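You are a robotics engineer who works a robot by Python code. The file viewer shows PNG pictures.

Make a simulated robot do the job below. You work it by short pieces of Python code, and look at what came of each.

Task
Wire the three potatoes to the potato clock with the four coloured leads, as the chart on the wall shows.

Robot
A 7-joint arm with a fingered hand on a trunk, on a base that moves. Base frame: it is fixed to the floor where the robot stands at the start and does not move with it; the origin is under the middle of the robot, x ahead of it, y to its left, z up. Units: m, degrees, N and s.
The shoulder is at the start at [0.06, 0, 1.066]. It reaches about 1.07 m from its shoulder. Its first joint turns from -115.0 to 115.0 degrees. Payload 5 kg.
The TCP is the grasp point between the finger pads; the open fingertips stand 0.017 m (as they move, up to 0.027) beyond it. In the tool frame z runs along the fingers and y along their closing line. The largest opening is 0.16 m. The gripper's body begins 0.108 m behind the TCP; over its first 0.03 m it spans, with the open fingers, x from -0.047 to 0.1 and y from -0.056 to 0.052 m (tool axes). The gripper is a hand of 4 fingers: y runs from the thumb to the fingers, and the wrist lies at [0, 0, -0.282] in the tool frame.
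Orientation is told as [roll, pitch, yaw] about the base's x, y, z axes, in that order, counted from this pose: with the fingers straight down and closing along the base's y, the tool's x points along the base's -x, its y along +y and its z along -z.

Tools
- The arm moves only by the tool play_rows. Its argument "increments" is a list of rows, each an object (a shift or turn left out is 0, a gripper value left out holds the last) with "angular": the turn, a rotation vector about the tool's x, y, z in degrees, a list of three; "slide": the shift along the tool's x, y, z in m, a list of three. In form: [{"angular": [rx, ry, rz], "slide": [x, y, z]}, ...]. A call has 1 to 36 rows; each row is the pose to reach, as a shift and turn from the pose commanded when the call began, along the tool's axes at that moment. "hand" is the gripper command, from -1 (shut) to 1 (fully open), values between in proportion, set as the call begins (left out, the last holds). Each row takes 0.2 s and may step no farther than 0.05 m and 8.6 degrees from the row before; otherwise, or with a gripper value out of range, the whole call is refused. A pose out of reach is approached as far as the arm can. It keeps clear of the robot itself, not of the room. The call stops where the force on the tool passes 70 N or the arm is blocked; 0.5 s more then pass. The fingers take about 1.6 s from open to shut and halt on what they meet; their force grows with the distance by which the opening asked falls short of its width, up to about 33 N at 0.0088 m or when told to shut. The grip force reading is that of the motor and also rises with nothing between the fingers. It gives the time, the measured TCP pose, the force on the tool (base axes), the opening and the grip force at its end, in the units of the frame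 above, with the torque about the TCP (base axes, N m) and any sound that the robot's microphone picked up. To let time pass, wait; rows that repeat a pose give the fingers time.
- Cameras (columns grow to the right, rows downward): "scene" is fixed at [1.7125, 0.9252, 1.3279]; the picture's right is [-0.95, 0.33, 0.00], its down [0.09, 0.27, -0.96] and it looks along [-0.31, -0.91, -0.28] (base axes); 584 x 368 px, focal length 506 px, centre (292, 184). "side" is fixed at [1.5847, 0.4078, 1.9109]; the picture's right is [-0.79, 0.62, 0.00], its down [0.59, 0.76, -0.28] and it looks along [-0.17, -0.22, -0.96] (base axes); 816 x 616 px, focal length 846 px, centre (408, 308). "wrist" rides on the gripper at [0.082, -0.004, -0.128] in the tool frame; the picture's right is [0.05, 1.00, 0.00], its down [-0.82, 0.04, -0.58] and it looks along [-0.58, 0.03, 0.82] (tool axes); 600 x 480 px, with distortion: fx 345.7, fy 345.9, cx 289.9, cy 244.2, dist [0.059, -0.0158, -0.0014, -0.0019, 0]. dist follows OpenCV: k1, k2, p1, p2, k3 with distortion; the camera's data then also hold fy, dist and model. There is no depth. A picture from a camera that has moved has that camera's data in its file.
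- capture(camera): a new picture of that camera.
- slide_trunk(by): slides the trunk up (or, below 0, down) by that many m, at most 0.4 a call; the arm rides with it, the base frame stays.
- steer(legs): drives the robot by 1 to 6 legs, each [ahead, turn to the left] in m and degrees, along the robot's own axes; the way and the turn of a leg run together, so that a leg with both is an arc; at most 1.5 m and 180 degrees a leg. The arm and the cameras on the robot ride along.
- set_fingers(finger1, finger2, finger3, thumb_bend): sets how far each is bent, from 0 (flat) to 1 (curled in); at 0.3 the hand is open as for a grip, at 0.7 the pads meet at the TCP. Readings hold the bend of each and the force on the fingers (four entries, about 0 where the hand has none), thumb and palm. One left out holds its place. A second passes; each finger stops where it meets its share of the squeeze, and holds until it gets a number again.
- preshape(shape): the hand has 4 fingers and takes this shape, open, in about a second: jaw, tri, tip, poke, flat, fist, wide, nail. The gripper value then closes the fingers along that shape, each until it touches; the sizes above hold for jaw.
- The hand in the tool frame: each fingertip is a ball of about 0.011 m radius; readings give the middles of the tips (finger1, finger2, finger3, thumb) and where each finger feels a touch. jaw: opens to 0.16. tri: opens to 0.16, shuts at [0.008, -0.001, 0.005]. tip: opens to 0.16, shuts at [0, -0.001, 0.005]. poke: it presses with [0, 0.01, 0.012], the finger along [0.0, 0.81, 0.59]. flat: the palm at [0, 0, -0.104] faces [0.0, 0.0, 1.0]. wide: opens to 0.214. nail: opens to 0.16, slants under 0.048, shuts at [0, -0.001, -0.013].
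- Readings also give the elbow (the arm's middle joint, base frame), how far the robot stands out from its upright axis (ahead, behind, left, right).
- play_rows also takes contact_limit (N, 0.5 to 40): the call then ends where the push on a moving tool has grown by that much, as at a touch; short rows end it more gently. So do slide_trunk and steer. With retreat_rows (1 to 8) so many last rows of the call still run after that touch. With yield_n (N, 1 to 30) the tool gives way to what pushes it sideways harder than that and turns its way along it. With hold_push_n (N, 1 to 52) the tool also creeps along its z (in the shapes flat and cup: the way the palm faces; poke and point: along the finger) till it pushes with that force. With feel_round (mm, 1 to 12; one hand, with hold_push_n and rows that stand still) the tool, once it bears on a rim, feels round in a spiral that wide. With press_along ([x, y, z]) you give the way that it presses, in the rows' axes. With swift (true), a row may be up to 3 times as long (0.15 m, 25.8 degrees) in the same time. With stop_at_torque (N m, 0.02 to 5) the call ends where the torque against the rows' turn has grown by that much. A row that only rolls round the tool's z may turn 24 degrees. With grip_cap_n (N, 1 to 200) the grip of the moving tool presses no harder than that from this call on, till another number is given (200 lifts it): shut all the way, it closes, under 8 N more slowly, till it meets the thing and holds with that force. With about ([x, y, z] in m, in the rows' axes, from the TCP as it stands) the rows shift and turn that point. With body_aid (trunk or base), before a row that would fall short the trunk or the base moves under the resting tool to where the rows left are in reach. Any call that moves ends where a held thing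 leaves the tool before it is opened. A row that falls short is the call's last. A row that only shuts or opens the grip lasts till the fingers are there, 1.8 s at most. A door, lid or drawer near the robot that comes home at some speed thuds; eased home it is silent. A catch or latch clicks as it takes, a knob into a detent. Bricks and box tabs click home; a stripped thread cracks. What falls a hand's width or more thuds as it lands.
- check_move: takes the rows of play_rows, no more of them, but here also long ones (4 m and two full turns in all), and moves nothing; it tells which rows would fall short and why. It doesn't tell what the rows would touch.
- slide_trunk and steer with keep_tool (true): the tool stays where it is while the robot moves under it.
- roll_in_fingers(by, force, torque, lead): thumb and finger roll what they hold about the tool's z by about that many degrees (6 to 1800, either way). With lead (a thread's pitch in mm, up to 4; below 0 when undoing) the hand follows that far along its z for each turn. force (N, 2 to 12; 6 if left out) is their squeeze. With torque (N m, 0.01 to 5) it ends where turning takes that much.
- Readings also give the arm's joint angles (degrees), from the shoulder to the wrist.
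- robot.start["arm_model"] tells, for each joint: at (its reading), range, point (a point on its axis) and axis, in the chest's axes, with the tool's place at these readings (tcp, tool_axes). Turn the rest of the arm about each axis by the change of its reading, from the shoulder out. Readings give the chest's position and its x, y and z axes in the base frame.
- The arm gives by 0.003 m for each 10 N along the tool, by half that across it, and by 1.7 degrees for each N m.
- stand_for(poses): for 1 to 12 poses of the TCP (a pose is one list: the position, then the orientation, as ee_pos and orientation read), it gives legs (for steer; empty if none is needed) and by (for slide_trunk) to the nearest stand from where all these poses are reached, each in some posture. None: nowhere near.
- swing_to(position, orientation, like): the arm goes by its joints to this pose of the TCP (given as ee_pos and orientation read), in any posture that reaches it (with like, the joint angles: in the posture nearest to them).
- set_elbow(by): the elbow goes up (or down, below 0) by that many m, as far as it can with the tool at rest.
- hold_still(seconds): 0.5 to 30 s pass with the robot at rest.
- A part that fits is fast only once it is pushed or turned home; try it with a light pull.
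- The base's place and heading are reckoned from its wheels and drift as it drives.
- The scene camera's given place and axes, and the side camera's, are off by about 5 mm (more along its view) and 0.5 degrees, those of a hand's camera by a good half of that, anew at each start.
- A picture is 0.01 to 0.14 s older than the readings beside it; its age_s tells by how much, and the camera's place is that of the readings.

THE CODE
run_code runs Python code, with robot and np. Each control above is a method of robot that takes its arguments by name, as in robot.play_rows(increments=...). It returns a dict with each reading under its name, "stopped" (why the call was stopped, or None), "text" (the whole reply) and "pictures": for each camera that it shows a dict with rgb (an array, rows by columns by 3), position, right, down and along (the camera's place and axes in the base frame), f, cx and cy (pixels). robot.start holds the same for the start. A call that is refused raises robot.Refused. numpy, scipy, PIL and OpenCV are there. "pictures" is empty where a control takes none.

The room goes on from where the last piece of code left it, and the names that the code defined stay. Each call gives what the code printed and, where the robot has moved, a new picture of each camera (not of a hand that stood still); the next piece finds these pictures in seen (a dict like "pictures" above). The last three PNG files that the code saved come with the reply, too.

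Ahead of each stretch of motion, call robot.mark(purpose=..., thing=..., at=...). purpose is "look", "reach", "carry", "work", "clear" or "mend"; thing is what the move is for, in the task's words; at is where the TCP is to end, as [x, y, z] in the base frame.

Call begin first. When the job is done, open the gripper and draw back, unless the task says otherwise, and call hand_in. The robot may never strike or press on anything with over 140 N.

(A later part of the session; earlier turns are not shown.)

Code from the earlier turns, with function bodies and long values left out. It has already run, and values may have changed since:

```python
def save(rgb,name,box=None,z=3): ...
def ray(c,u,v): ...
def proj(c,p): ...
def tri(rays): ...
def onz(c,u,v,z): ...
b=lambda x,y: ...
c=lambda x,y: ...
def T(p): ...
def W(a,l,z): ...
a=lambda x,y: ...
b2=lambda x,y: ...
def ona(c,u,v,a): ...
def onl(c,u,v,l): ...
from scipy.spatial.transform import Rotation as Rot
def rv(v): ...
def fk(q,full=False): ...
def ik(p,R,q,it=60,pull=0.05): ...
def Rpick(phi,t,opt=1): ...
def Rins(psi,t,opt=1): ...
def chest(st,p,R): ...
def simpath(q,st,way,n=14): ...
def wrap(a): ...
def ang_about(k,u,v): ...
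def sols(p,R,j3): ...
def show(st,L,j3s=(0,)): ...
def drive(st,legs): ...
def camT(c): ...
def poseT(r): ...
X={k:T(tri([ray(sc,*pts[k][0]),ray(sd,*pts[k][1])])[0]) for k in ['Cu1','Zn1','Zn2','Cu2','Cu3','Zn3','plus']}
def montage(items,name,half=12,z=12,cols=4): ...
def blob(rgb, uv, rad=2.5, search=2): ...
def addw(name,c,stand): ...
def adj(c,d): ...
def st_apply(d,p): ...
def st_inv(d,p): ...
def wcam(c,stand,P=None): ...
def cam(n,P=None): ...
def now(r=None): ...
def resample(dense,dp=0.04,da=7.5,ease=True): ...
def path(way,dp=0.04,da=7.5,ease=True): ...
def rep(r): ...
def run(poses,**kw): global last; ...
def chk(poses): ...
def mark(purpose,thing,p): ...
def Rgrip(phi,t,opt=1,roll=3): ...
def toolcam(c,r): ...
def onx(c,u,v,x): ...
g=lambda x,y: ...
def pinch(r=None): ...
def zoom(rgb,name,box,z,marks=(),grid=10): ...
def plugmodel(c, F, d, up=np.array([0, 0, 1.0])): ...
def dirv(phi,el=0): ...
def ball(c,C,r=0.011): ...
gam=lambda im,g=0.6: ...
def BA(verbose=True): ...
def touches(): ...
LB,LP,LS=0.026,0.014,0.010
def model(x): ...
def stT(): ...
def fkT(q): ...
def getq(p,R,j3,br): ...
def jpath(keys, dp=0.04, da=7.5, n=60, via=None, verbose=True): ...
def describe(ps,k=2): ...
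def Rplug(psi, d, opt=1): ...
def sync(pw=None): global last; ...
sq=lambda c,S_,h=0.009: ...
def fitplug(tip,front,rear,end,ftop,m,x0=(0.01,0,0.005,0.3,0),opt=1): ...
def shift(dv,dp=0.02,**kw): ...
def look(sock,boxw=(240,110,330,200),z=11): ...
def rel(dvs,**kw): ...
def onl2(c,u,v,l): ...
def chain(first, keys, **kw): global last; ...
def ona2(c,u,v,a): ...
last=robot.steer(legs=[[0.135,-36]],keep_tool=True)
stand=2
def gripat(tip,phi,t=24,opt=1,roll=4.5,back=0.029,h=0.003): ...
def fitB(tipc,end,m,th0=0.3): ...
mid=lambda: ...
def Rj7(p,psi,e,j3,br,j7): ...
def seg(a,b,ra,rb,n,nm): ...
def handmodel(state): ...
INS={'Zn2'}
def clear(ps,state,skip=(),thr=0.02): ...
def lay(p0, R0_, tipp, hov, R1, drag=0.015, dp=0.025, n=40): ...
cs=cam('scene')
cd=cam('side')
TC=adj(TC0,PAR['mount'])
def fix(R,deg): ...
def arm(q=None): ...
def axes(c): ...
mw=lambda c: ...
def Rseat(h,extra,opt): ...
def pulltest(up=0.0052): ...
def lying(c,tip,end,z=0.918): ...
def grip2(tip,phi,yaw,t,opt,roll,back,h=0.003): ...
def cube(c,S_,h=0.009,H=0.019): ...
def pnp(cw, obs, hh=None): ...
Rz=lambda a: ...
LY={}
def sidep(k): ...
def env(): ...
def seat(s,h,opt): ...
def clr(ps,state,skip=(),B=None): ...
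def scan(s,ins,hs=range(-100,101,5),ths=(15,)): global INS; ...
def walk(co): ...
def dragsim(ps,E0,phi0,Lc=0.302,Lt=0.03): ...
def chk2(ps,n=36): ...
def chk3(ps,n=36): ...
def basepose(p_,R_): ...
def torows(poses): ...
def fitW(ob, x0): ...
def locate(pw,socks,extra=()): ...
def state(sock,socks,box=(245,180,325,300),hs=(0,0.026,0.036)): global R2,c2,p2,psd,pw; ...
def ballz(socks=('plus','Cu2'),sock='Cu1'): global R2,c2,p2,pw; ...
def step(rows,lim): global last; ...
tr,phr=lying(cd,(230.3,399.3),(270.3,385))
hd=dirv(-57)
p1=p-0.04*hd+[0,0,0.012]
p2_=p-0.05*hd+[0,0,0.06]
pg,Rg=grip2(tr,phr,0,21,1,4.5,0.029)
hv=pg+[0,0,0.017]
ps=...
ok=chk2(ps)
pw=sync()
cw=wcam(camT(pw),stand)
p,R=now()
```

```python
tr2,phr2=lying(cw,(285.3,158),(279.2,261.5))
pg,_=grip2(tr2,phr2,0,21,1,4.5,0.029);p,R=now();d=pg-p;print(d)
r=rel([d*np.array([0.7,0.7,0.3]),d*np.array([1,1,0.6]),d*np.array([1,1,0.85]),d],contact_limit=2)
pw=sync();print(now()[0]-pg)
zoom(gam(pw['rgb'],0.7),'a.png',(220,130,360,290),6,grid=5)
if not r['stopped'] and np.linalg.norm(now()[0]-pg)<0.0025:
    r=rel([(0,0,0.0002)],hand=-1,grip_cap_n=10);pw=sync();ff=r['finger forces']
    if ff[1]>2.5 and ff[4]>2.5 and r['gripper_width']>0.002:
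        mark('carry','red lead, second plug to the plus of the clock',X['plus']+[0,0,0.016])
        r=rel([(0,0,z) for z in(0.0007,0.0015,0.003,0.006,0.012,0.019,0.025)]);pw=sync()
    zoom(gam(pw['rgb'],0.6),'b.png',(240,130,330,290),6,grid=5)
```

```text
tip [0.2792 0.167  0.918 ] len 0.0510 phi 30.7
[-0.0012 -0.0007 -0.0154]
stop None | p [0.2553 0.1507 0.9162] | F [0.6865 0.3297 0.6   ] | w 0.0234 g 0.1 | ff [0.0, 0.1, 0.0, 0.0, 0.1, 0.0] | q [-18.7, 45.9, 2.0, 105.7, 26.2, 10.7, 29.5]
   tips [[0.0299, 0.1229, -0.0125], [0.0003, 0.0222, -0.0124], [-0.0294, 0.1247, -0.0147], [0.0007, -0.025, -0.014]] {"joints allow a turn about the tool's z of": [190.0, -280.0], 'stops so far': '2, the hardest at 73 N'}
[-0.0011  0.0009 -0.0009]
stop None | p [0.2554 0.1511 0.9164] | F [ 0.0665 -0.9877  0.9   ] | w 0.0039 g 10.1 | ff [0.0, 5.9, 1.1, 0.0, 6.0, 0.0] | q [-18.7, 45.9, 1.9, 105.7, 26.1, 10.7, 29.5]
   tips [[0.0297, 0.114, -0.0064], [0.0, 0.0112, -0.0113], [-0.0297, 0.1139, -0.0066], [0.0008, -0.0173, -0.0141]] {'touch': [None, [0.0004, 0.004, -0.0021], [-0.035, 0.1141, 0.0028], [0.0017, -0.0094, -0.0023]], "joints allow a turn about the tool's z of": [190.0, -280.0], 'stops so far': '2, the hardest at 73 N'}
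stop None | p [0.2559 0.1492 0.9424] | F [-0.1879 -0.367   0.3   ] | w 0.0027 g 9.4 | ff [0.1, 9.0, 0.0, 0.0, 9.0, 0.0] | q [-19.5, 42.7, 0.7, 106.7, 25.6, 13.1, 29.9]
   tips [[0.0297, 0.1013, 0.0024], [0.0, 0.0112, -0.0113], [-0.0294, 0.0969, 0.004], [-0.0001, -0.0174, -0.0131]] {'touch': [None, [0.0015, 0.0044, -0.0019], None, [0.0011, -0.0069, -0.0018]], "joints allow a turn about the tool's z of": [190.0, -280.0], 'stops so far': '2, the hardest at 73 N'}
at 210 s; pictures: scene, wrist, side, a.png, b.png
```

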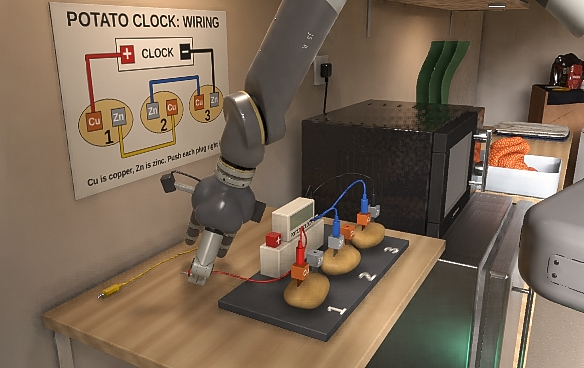

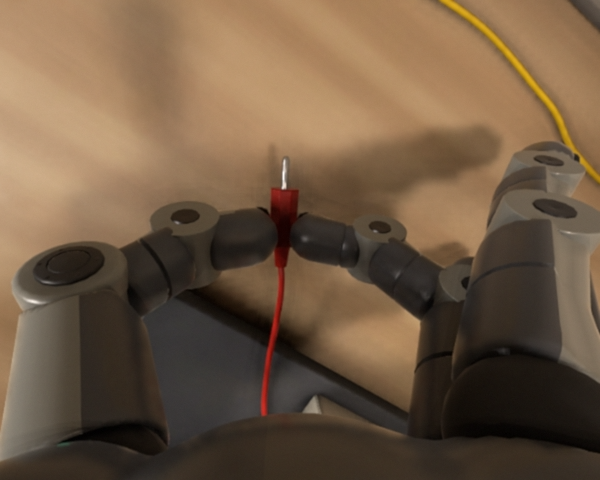

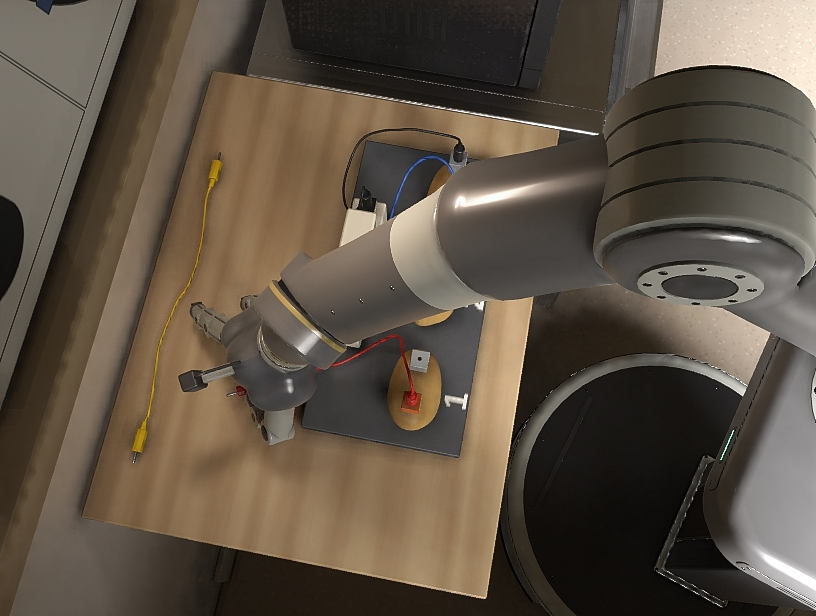

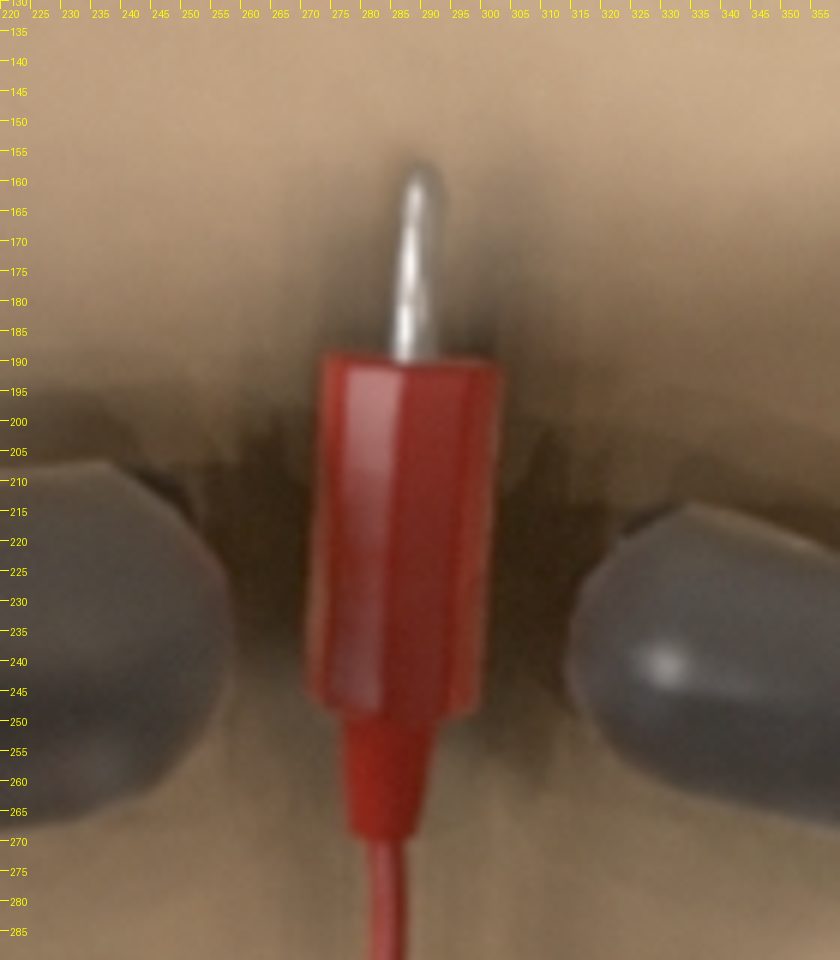

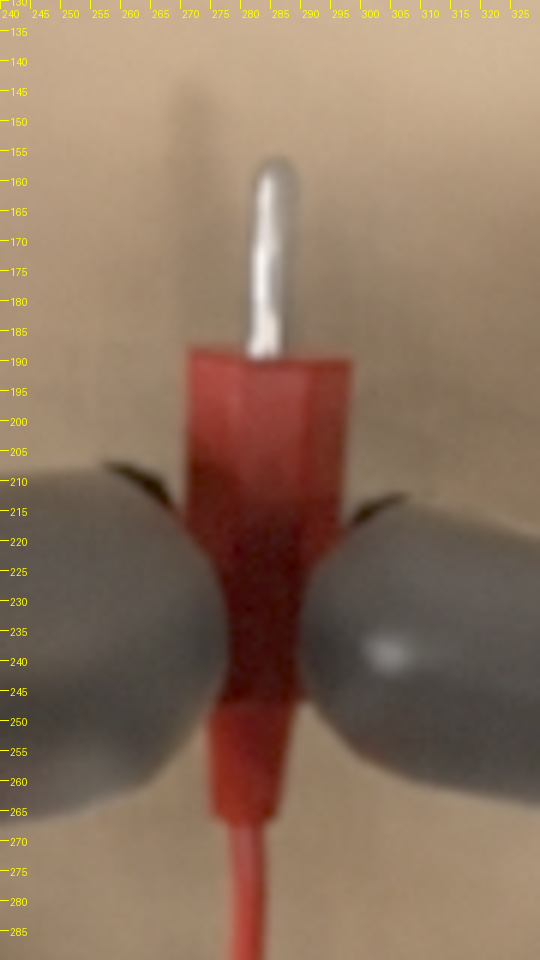

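```python
Fh,dh=fitplug((286,155.7),(285,188.7),247.3,(280.5,266.8),190,mid(),x0=(0.015,0,0.003,0.35,0))
Rs_=Rplug(-88,dh,1);hov=X['plus']+[0.001,-0.001,0.030]-Rs_@(Fh+LP*dh);print(hov)
p,R=now()
ps=chain([(p+[0,0,0.04],R)],[(hov,Rs_,-5,1)],via=[(0,0.3,(0.245,0.135,1.06)),(0,0.68,(0.195,0.09,1.105))])
ok=chk2(ps+[(hov-[0,0,0.045],Rs_)]);clear(ps,'shut',thr=0.035);describe(ps,2)
print(clr([(hov-[0,0,0.044],Rs_)],'shut',('plus',)),clr(ps[3:],'shut'))
assert ok and clr(ps[3:],'shut')[0]>0.015
run(ps,hand=-1,grip_cap_n=200)
pw,psn=look('plus',(225,10,345,200),6);zoom(gam(pw['rgb'],0.5),'c.png',(240,130,330,290),6,grid=5);print(last.get('touch'))
```

```text
F [ 0.015  -0.0023  0.0041] d [0.9257 0.0021 0.3783] theta 22.2 [ 0.5 -0.4 -1.3  0.3  0.4 -0.3 -0.2 -0.3  1.4  0.5 -0.2 -0.6]
[0.1632 0.0603 1.06  ]
miss 0.000 qmin [-45.  31.  -5.  97. -86.  17.  29.] qmax [-20.  51.   1. 107.  17.  95.  37.] end [-45.  51.  -5.  97. -86.  95.  29.]
19 every row is in reach
clearance mm: {'table': '24 idle@0', 'display': '33 thumb@17'}
[0.254 0.15  0.954] z [ 0.34  0.12 -0.93] x [0.79 0.51 0.35] low idle 0.942 cam 1.090
[0.253 0.147 1.009] z [ 0.31  0.1  -0.95] x [0.74 0.6  0.31] low idle 1.001 cam 1.142
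[0.247 0.138 1.052] z [ 0.23  0.01 -0.97] x [0.63 0.76 0.16] low idle 1.055 cam 1.173
[0.235 0.125 1.078] z [ 0.16 -0.14 -0.98] x [ 0.52  0.86 -0.04] low idle 1.089 cam 1.180
[0.214 0.106 1.097] z [ 0.1  -0.32 -0.94] x [ 0.41  0.87 -0.25] low idle 1.103 cam 1.174
[0.195 0.09  1.105] z [ 0.05 -0.51 -0.86] x [ 0.31  0.83 -0.47] low idle 1.101 cam 1.151
[0.183 0.079 1.099] z [ 0.02 -0.68 -0.74] x [ 0.2   0.72 -0.66] low idle 1.084 cam 1.112
[0.172 0.069 1.083] z [ 0.01 -0.82 -0.57] x [ 0.09  0.57 -0.82] low idle 1.057 cam 1.064
[0.165 0.062 1.064] z [ 0.02 -0.91 -0.41] x [ 0.    0.41 -0.91] low idle 1.027 cam 1.018
(np.float64(0.016630609049884264), 'display', 'thumb') (np.float64(0.03311829735718873), 'display', 'thumb')
stop None | p [0.1656 0.0591 1.0587] | F [ 0.6207  0.2544 -1.    ] | w 0.0002 g 14.7 | ff [0.0, 14.6, 0.0, 0.1, 14.7, 0.0] | q [-67.4, 58.2, -35.4, 96.5, -57.5, 77.5, 22.4]
   tips [[0.0299, 0.0935, 0.0052], [0.0, 0.0116, -0.0098], [-0.0298, 0.0938, 0.0049], [-0.0001, -0.0174, -0.0131]] {'touch': [None, [0.0009, 0.0045, -0.0004], None, [0.0013, -0.0087, -0.0012]], "joints allow a turn about the tool's z of": [200.0, -200.0], 'stops so far': '2, the hardest at 73 N'}
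tip-socket [-0.0001 -0.0034  0.0293] axis [-0.003  -0.0035 -1.    ] hole px [290.9403  78.4469] [273.5497 233.7235]
[None, [0.0009, 0.0045, -0.0004], None, [0.0013, -0.0087, -0.0012]]
at 214 s; pictures: scene, wrist, side, a.png, b.png, c.png
```

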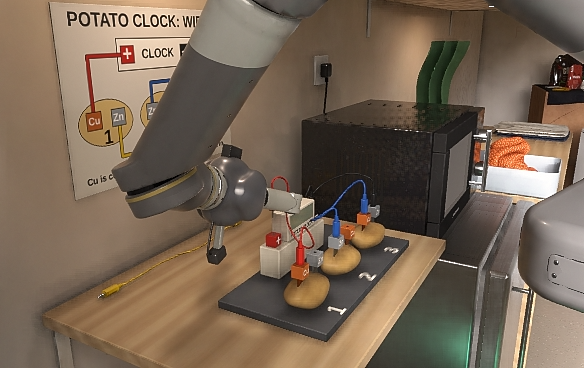

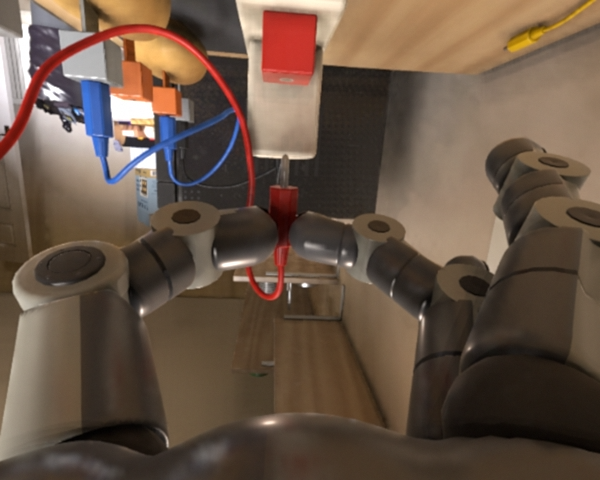

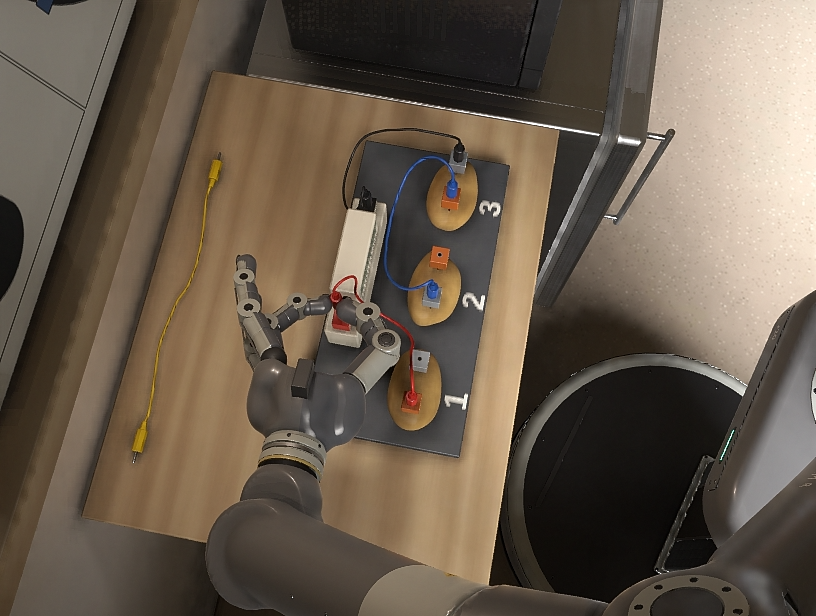

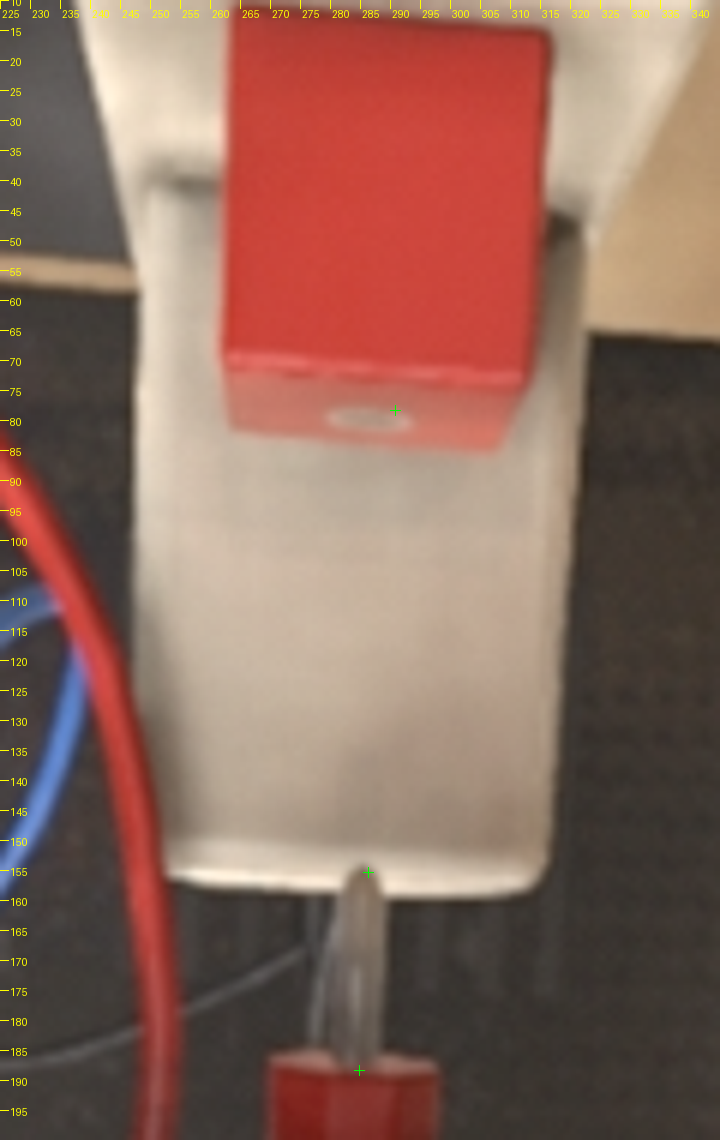

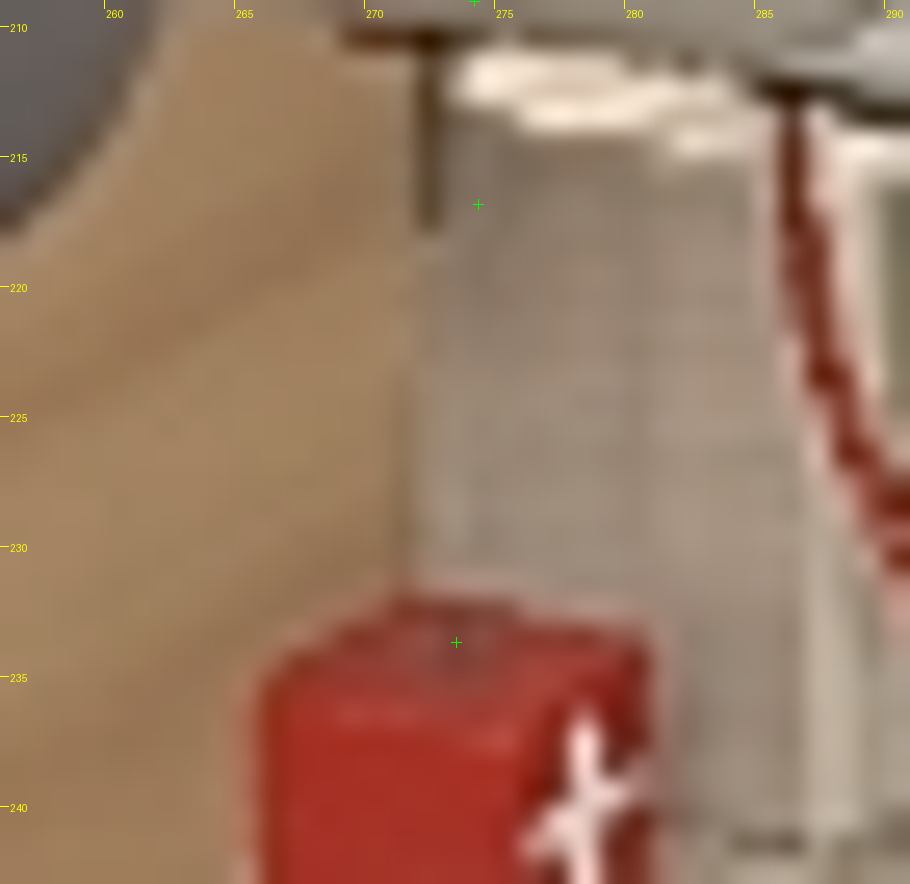

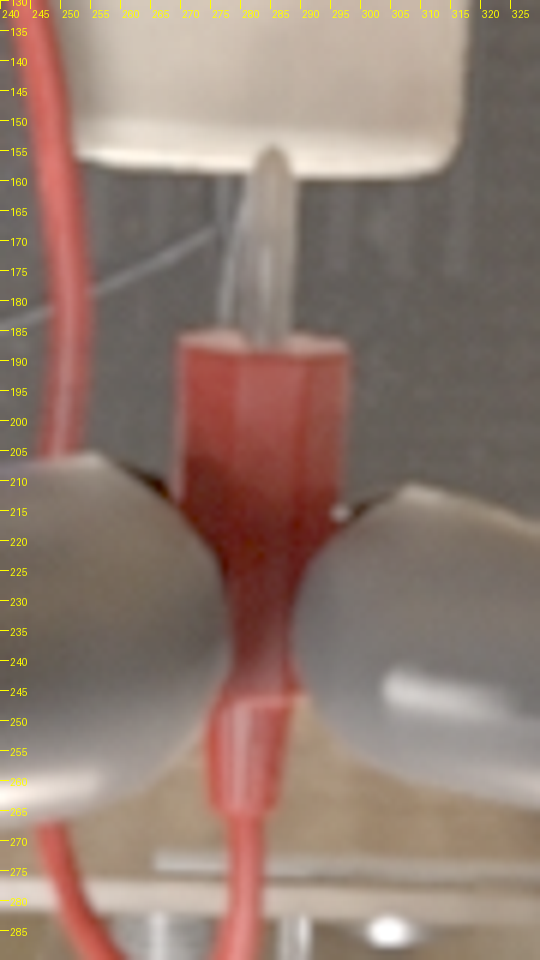

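```python
Fh,dh=fitplug((285.3,154.2),(284,187),246.3,(279.8,265.3),188.7,mid(),x0=(0.015,0,0.003,0.35,0))
cw=wcam(camT(pw),stand)
obs=[('plus',-1,1,0,262,69.5),('plus',1,1,0,312.7,73.3),('plus',-1,-1,0,263.5,82),('plus',1,-1,0,308,85),('plus',0,0,0,286.5,79.8)]
c2,p2,R2=pnp(cw,obs)
tipw=p2+R2@(Fh+LP*dh);print('tip-socket',tipw-X['plus'],R2@dh)
psd=robot.capture(camera='side')['pictures']['side'];u,v=proj(cd,X['plus']).astype(int)
zoom(gam(psd['rgb'],0.7),'a.png',(u-25,v-40,u+25,v+15),17,[proj(cd,X['plus'])]+[proj(cd,tipw-s_*R2@dh) for s_ in(0,LP,LP+LB,LP+LB+LS)],5)
zoom(gam(pw['rgb'],0.8),'b.png',(50,15,200,200),6,[proj(c2,X[k_]+[0,0,z_]) for k_ in('Zn2','Cu3') for z_ in(0,0.026,0.036)]+[sq(c2,X[k_],0.0095) for k_ in('Zn2','Cu2','Cu3')],10)
```

```text
F [ 0.0152 -0.0027  0.005 ] d [0.9283 0.0026 0.3718] theta 21.8 [ 0.3 -0.1 -0.8  0.2  0.2  0.  -0.1  0.1  0.9  0.3 -0.4 -0.6]
shift mm [ 2.0355 -0.0353  0.6216] turn [ 0.2508 -0.0883 -0.1329] cube [ 9.4742 20.    ] res [ 0.1  0.7  0.4  0.9 -0.4 -0.3 -0.3  0.1  0.1 -1.6]
tip-socket [ 0.0012 -0.0041  0.0288] [-0.0012  0.008  -1.    ]
at 214 s; pictures: a.png, b.png
```

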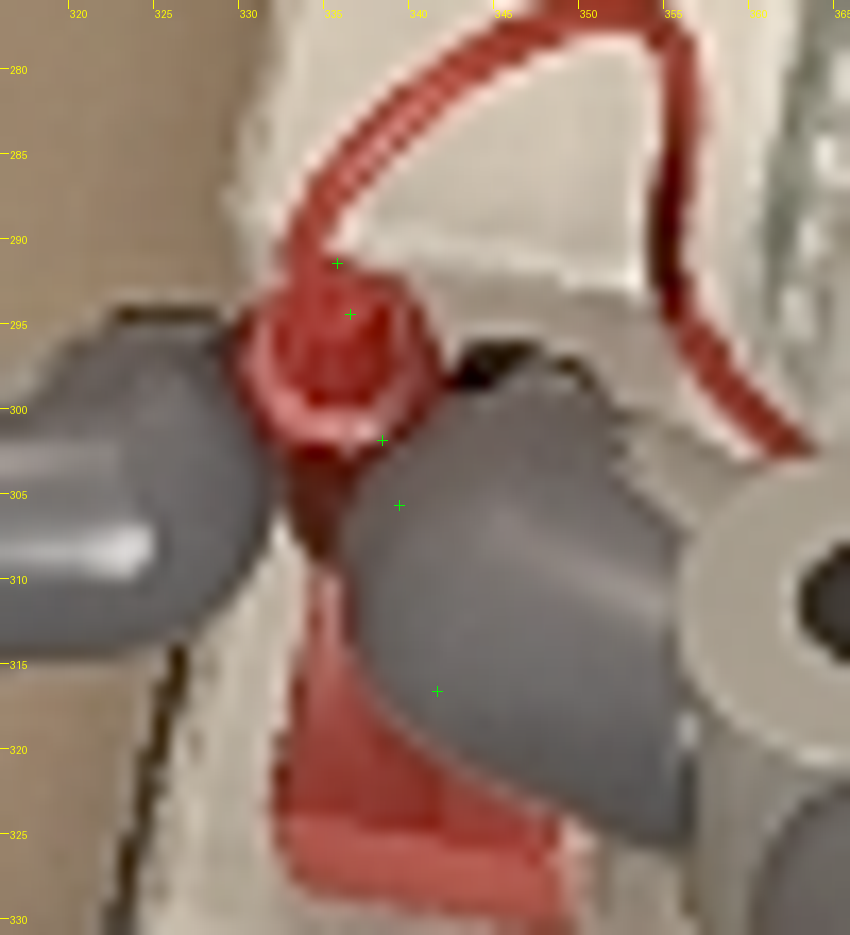

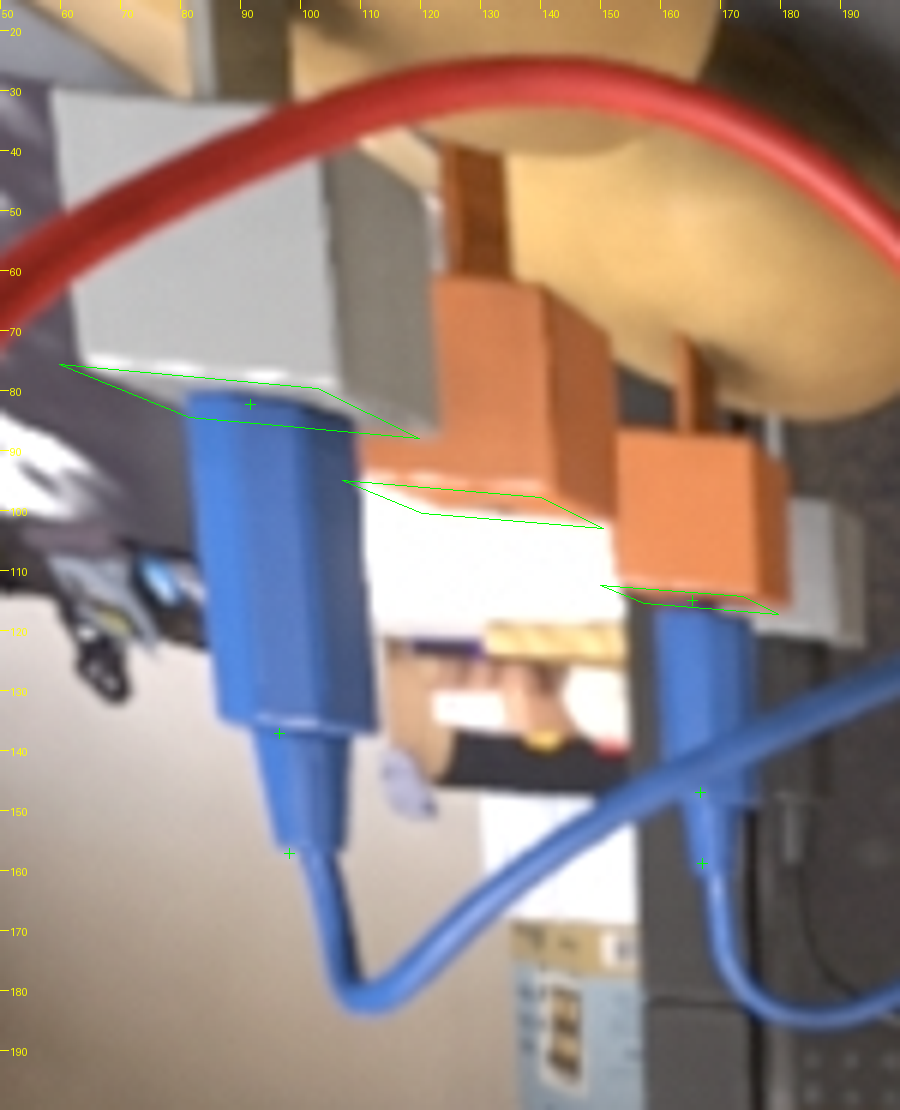

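```python
obs2=obs[:4]+[('Zn2',-1,1,0,63.5,75.5),('Zn2',1,1,0,106,79.5),('Zn2',1,-1,0,123,88),('Zn2',-1,1,1,58.5,30),('Cu2',1,1,0,142,98),('Cu2',-1,1,0,109.5,94),('Cu2',1,-1,0,152.5,102.5),('Cu3',-1,1,0,153,112),('Cu3',1,1,0,176,114),('Cu3',1,-1,0,181.5,116.5)]
c2,p2,R2=pnp(cw,obs2)
tipw=p2+R2@(Fh+LP*dh);print('tip-socket',tipw-X['plus'],R2@dh,proj(cd,tipw-0.04*R2@dh),proj(cs,tipw))
tw,dw=fitW([(c2,0,285.3,154.2,.6),(c2,0.014,284,187,.6),(c2,0.05,279.8,265.3,.7),(cd,0.04,335.7,296.5,.4),(cd,0.05,335,294,.8),(cd,0.014,337.8,304,1.0)],X['plus']+[0,0,0.03])
print(tw-X['plus'],dw)
```

```text
shift mm [2.6984 2.1693 1.0005] turn [ 0.1695 -0.0777 -0.4112] cube [ 9.5445 19.0956] res [ 0.2  0.4  0.1  0.5 -0.1 -0.6 -0.2 -0.3 -0.   0.1 -0.   0.  -0.3 -0.2
 -0.1 -0.2  0.4 -0.6  0.3  0.6  0.3  0.1 -0.9  0.  -0.1 -0.1  0.2  0.3]
tip-socket [ 0.0011 -0.0019  0.0294] [-0.0014  0.0066 -1.    ] [336.1859 296.3155] [273.3351 217.0064]
[ 0.2 -0.  -0.1  0.2  0.7 -0.1  0.9  0.4  0.3 -0.2  0.3 -0.2 -0.  -0. ]
[ 0.0011 -0.0019  0.0294] [-0.004  -0.0025 -1.    ]
at 214 s; pictures: none, as the robot has not moved
```

```python
tipT=R2.T@(tw-p2);dh=R2.T@dw;Fh=tipT-LP*dh;off=tw-X['plus']
d=np.array([-off[0],-off[1],0.004-off[2]]);p,R=now();pn=p+d
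run(path([(p+d*[0.9,0.9,0.5],R),(pn,R)],dp=0.014))
pw,psn=look('plus',(240,75,340,195),8);print(now()[0]-pn)
psd=robot.capture(camera='side')['pictures']['side'];u,v=proj(cd,X['plus']).astype(int)
zoom(gam(psd['rgb'],0.7),'c.png',(u-25,v-32,u+25,v+15),18,[proj(cd,X['plus']+[0,0,z_]) for z_ in(0,0.018,0.044)],5)
zoom(gam(pw['rgb'],0.8),'b.png',(50,60,200,200),6,grid=10)
```

```text
stop None | p [0.1647 0.0615 1.0358] | F [ 0.2917 -0.1221 -1.    ] | w 0.0002 g 14.8 | ff [0.1, 14.6, 0.0, 0.0, 14.8, 0.0] | q [-66.7, 60.8, -34.3, 95.4, -56.7, 76.7, 24.0]
   tips [[0.0299, 0.0935, 0.0052], [0.0, 0.0116, -0.0098], [-0.0298, 0.0938, 0.0049], [-0.0001, -0.0174, -0.0131]] {'touch': [None, [0.0008, 0.0038, -0.0006], None, [0.0012, -0.0094, -0.0012]], "joints allow a turn about the tool's z of": [200.0, -200.0], 'stops so far': '2, the hardest at 73 N'}
tip-socket [-0.0007 -0.0028  0.0057] axis [-0.0053 -0.0031 -1.    ] hole px [288.2286 140.0829] [273.5497 233.7235]
[ 0.0008 -0.0007  0.0022]
at 215 s; pictures: scene, wrist, side, a.png, c.png, b.png
```

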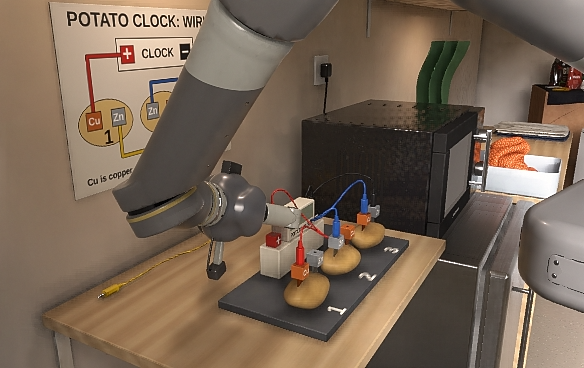

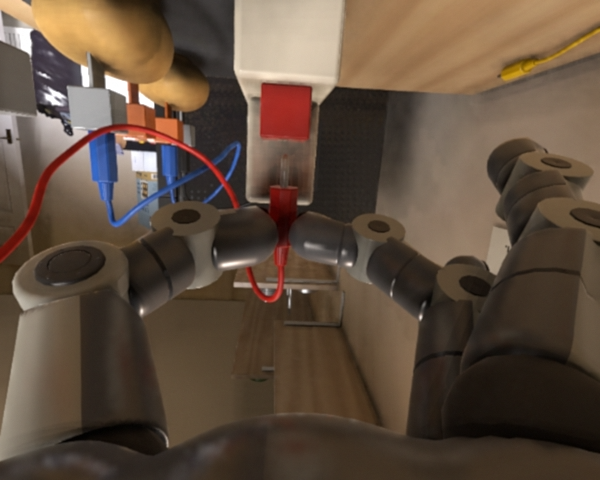

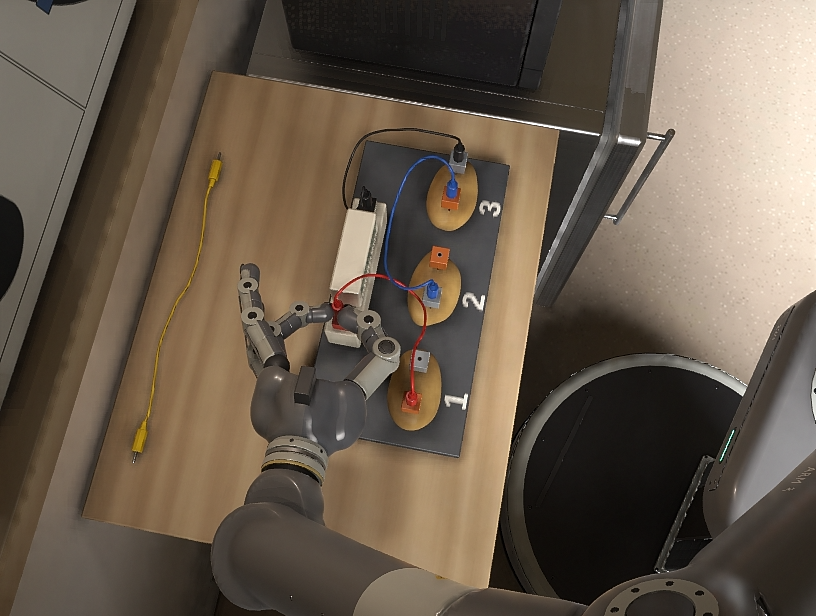

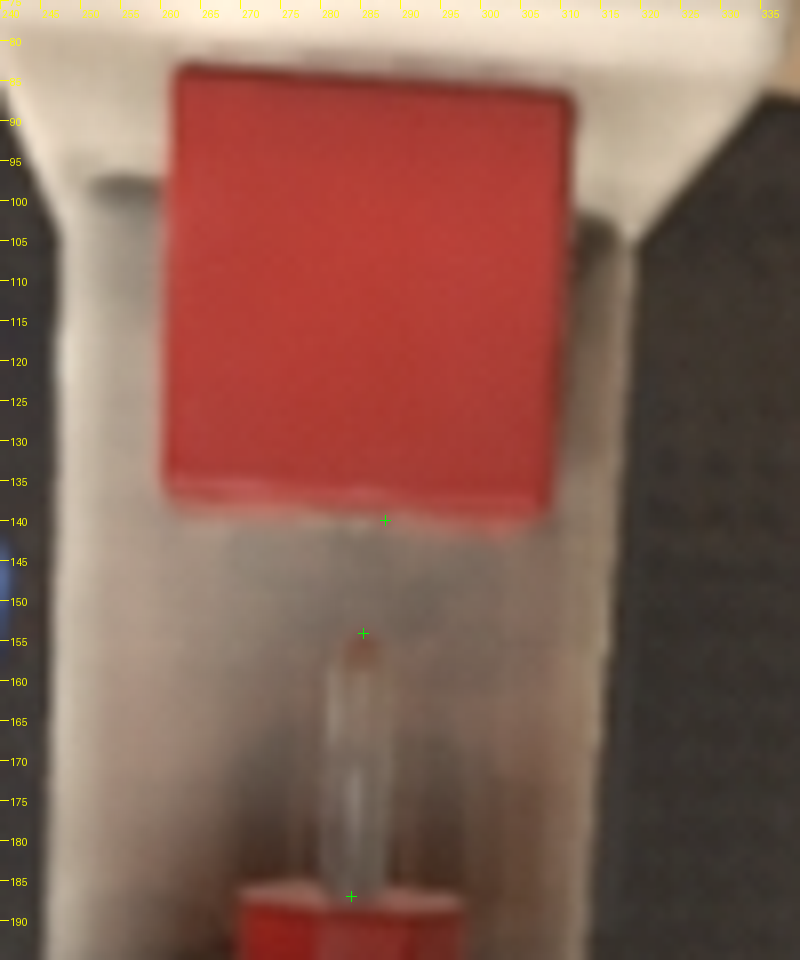

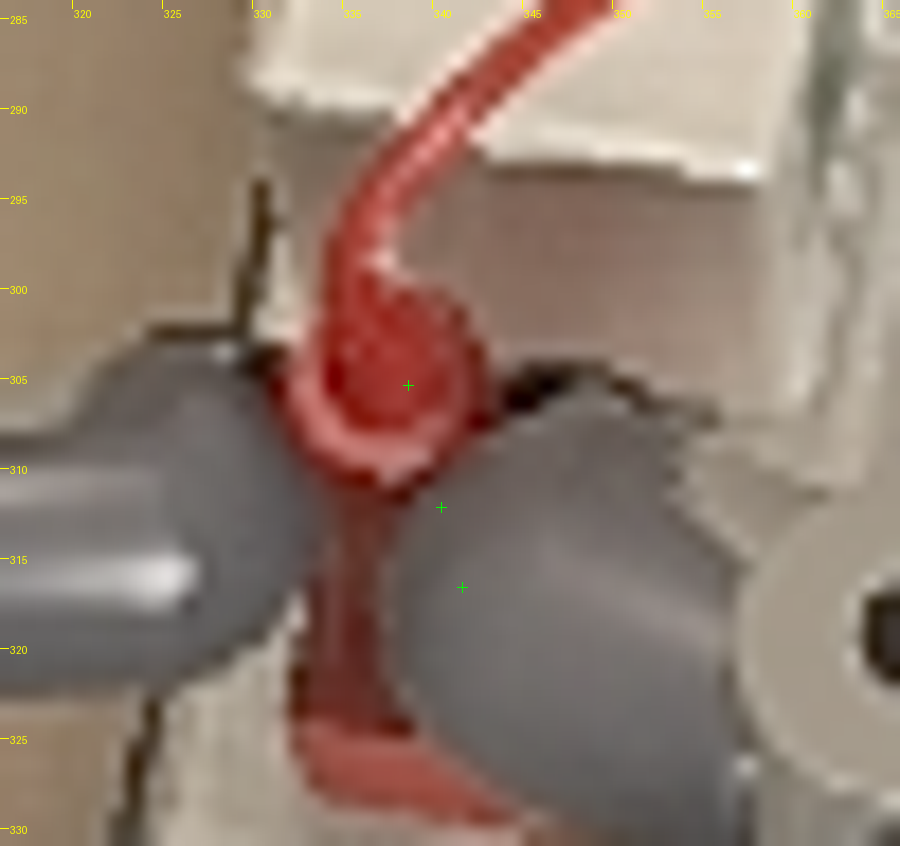

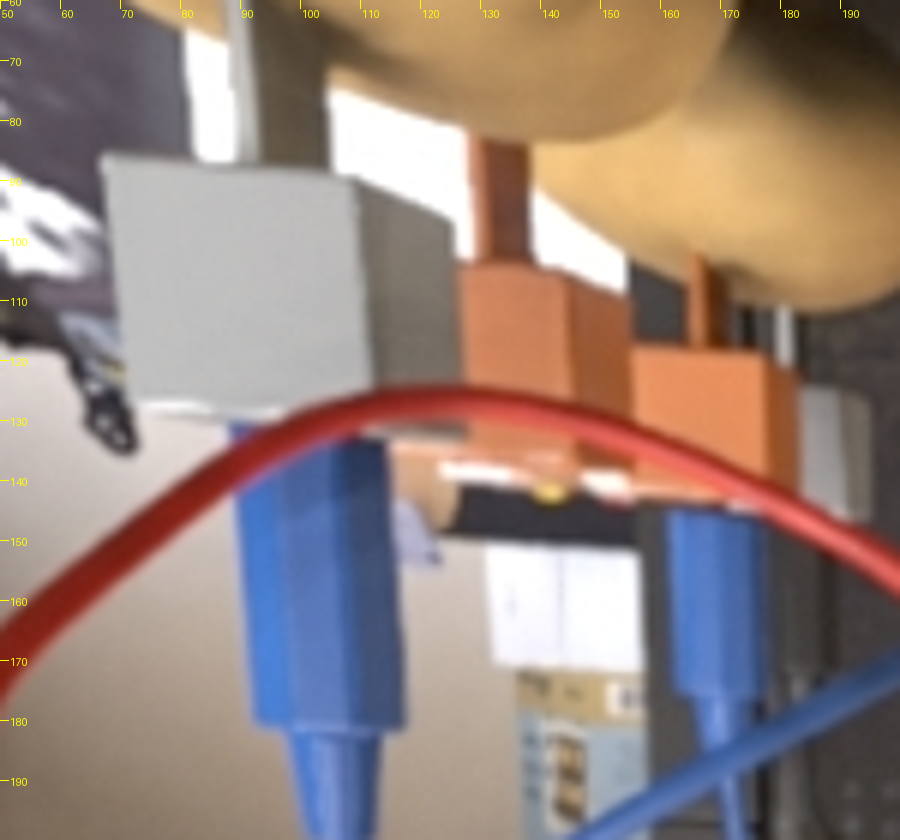

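```python
mark('work','red plug into the plus of the clock',X['plus']+[0,0,0.016]);z0=now()[0][2]
d=np.array([-0.0008,0,0])
r=step([d+[0,0,-z_] for z_ in(0.002,0.005,0.0085,0.012)],6);pw=sync();rep(r);print(z0-now()[0][2])
zoom(gam(pw['rgb'],0.7),'a.png',(245,110,325,290),5,[proj(TC,Fh-s_*dh) for s_ in(0,LB,LB+LS)],grid=5)
psd=robot.capture(camera='side')['pictures']['side']
zoom(gam(psd['rgb'],0.7),'c.png',(u-25,v-32,u+25,v+15),18,[proj(cd,X['plus']+[0,0,z_]) for z_ in(0,0.008,0.034)],5)
```

```text
None [ 0.1981 -0.8371  3.1   ] None stop None | p [0.1635 0.0616 1.0232] | F [ 0.1981 -0.8371  3.1   ] | w 0.0001 g 26.2 | ff [0.0, 17.3, 0.1, 0.0, 16.9, 0.1] | q [-66.5, 62.1, -33.7, 95.0, -56.3, 76.1, 25.2]
   tips [[0.0305, 0.0935, 0.0041], [0.0, 0.0116, -0.0098], [-0.0302, 0.095, 0.0041], [-0.0001, -0.0174, -0.0131]] {'touch': [None, [0.0009, 0.004, -0.001], None, [0.0, -0.0088, -0.0012]], "joints allow a turn about the tool's z of": [200.0, -200.0], 'stops so far': '2, the hardest at 73 N'}
0.013654987529674756
at 216 s; pictures: scene, wrist, side, a.png, c.png
```

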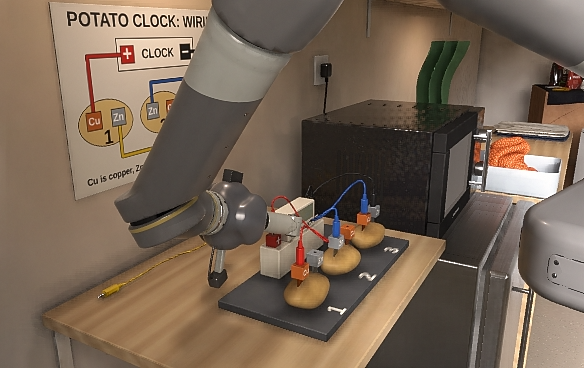

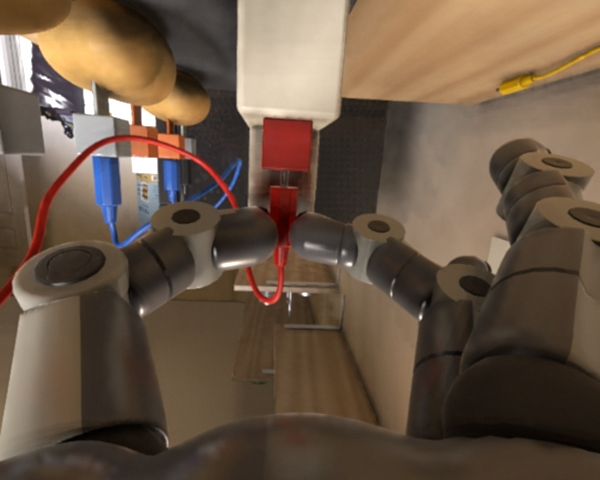

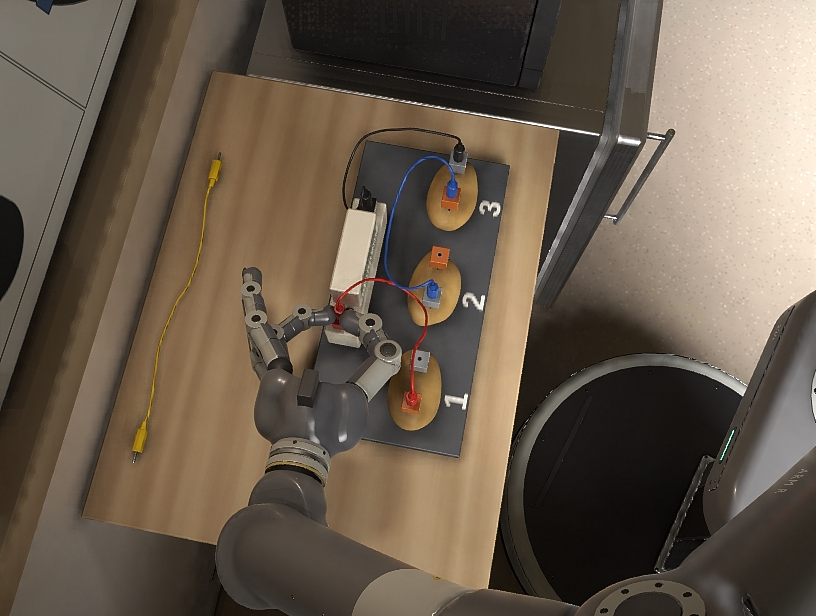

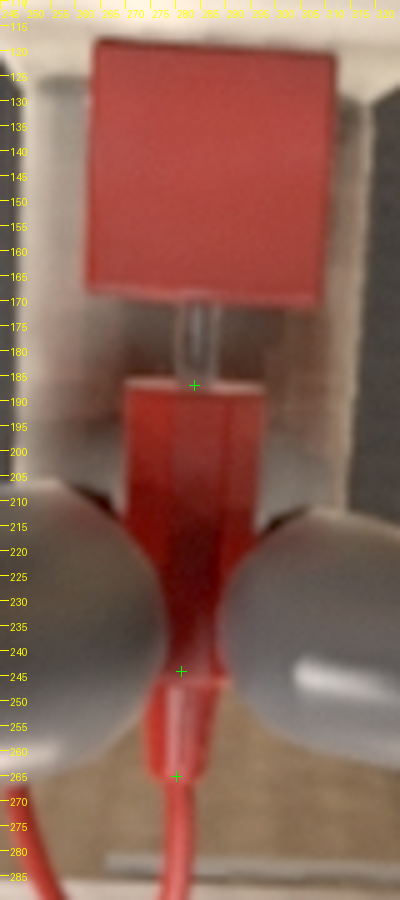

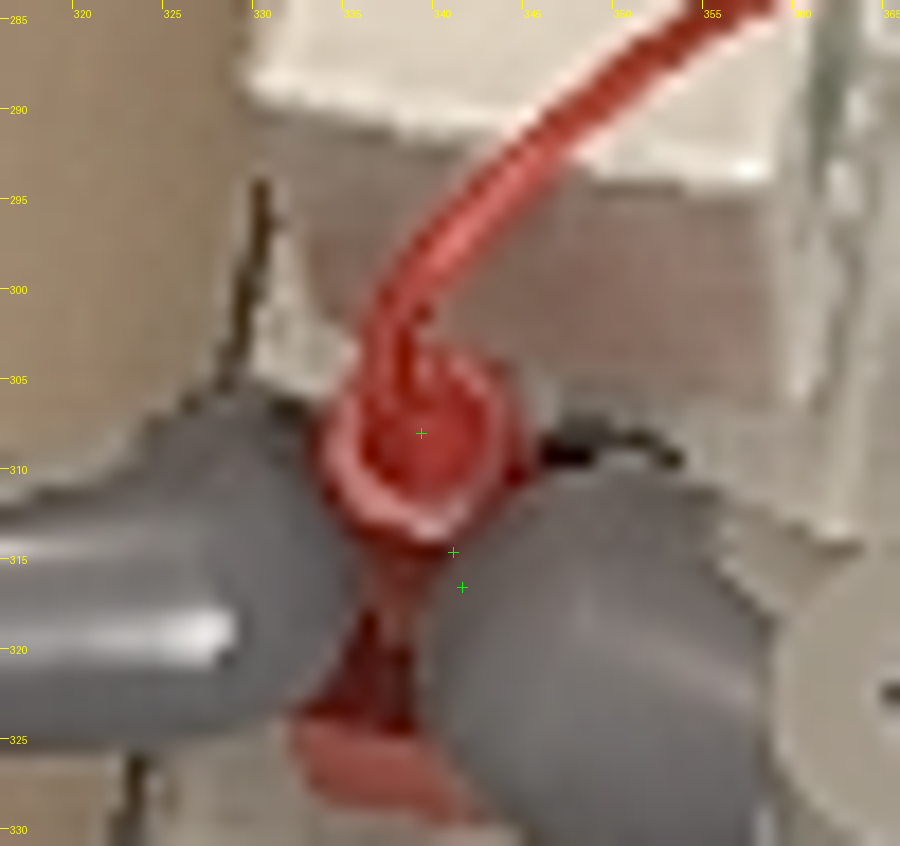

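```python
z0=now()[0][2]
r=step([(0,0,-z_) for z_ in(0.0025,0.005,0.0075,0.0095,0.0095)],11);pw=sync();rep(r);print(z0-now()[0][2])
zoom(gam(pw['rgb'],0.7),'a.png',(245,120,325,290),6,[proj(TC,Fh-s_*dh) for s_ in(0,LB,LB+LS)],grid=5)
```

```text
None [-0.2537 -0.4423  8.5   ] snap stop None | p [0.1635 0.0617 1.0159] | F [-0.2537 -0.4423  8.5   ] | w 0.0 g 33.7 | ff [0.1, 28.9, 0.0, 0.1, 29.0, 0.0] | q [-66.2, 63.0, -33.4, 94.5, -56.1, 75.8, 25.7]
   tips [[0.0301, 0.0954, 0.0031], [-0.0003, 0.0107, -0.0114], [-0.0301, 0.0948, 0.005], [-0.0001, -0.0174, -0.0131]] {'touch': [None, [0.0014, 0.004, -0.0008], None, [0.0011, -0.0087, -0.0012]], "joints allow a turn about the tool's z of": [190.0, -200.0], 'heard': 'snap', 'stops so far': '2, the hardest at 73 N'}
0.0064357490832616104
at 217 s; pictures: scene, wrist, side, a.png
```

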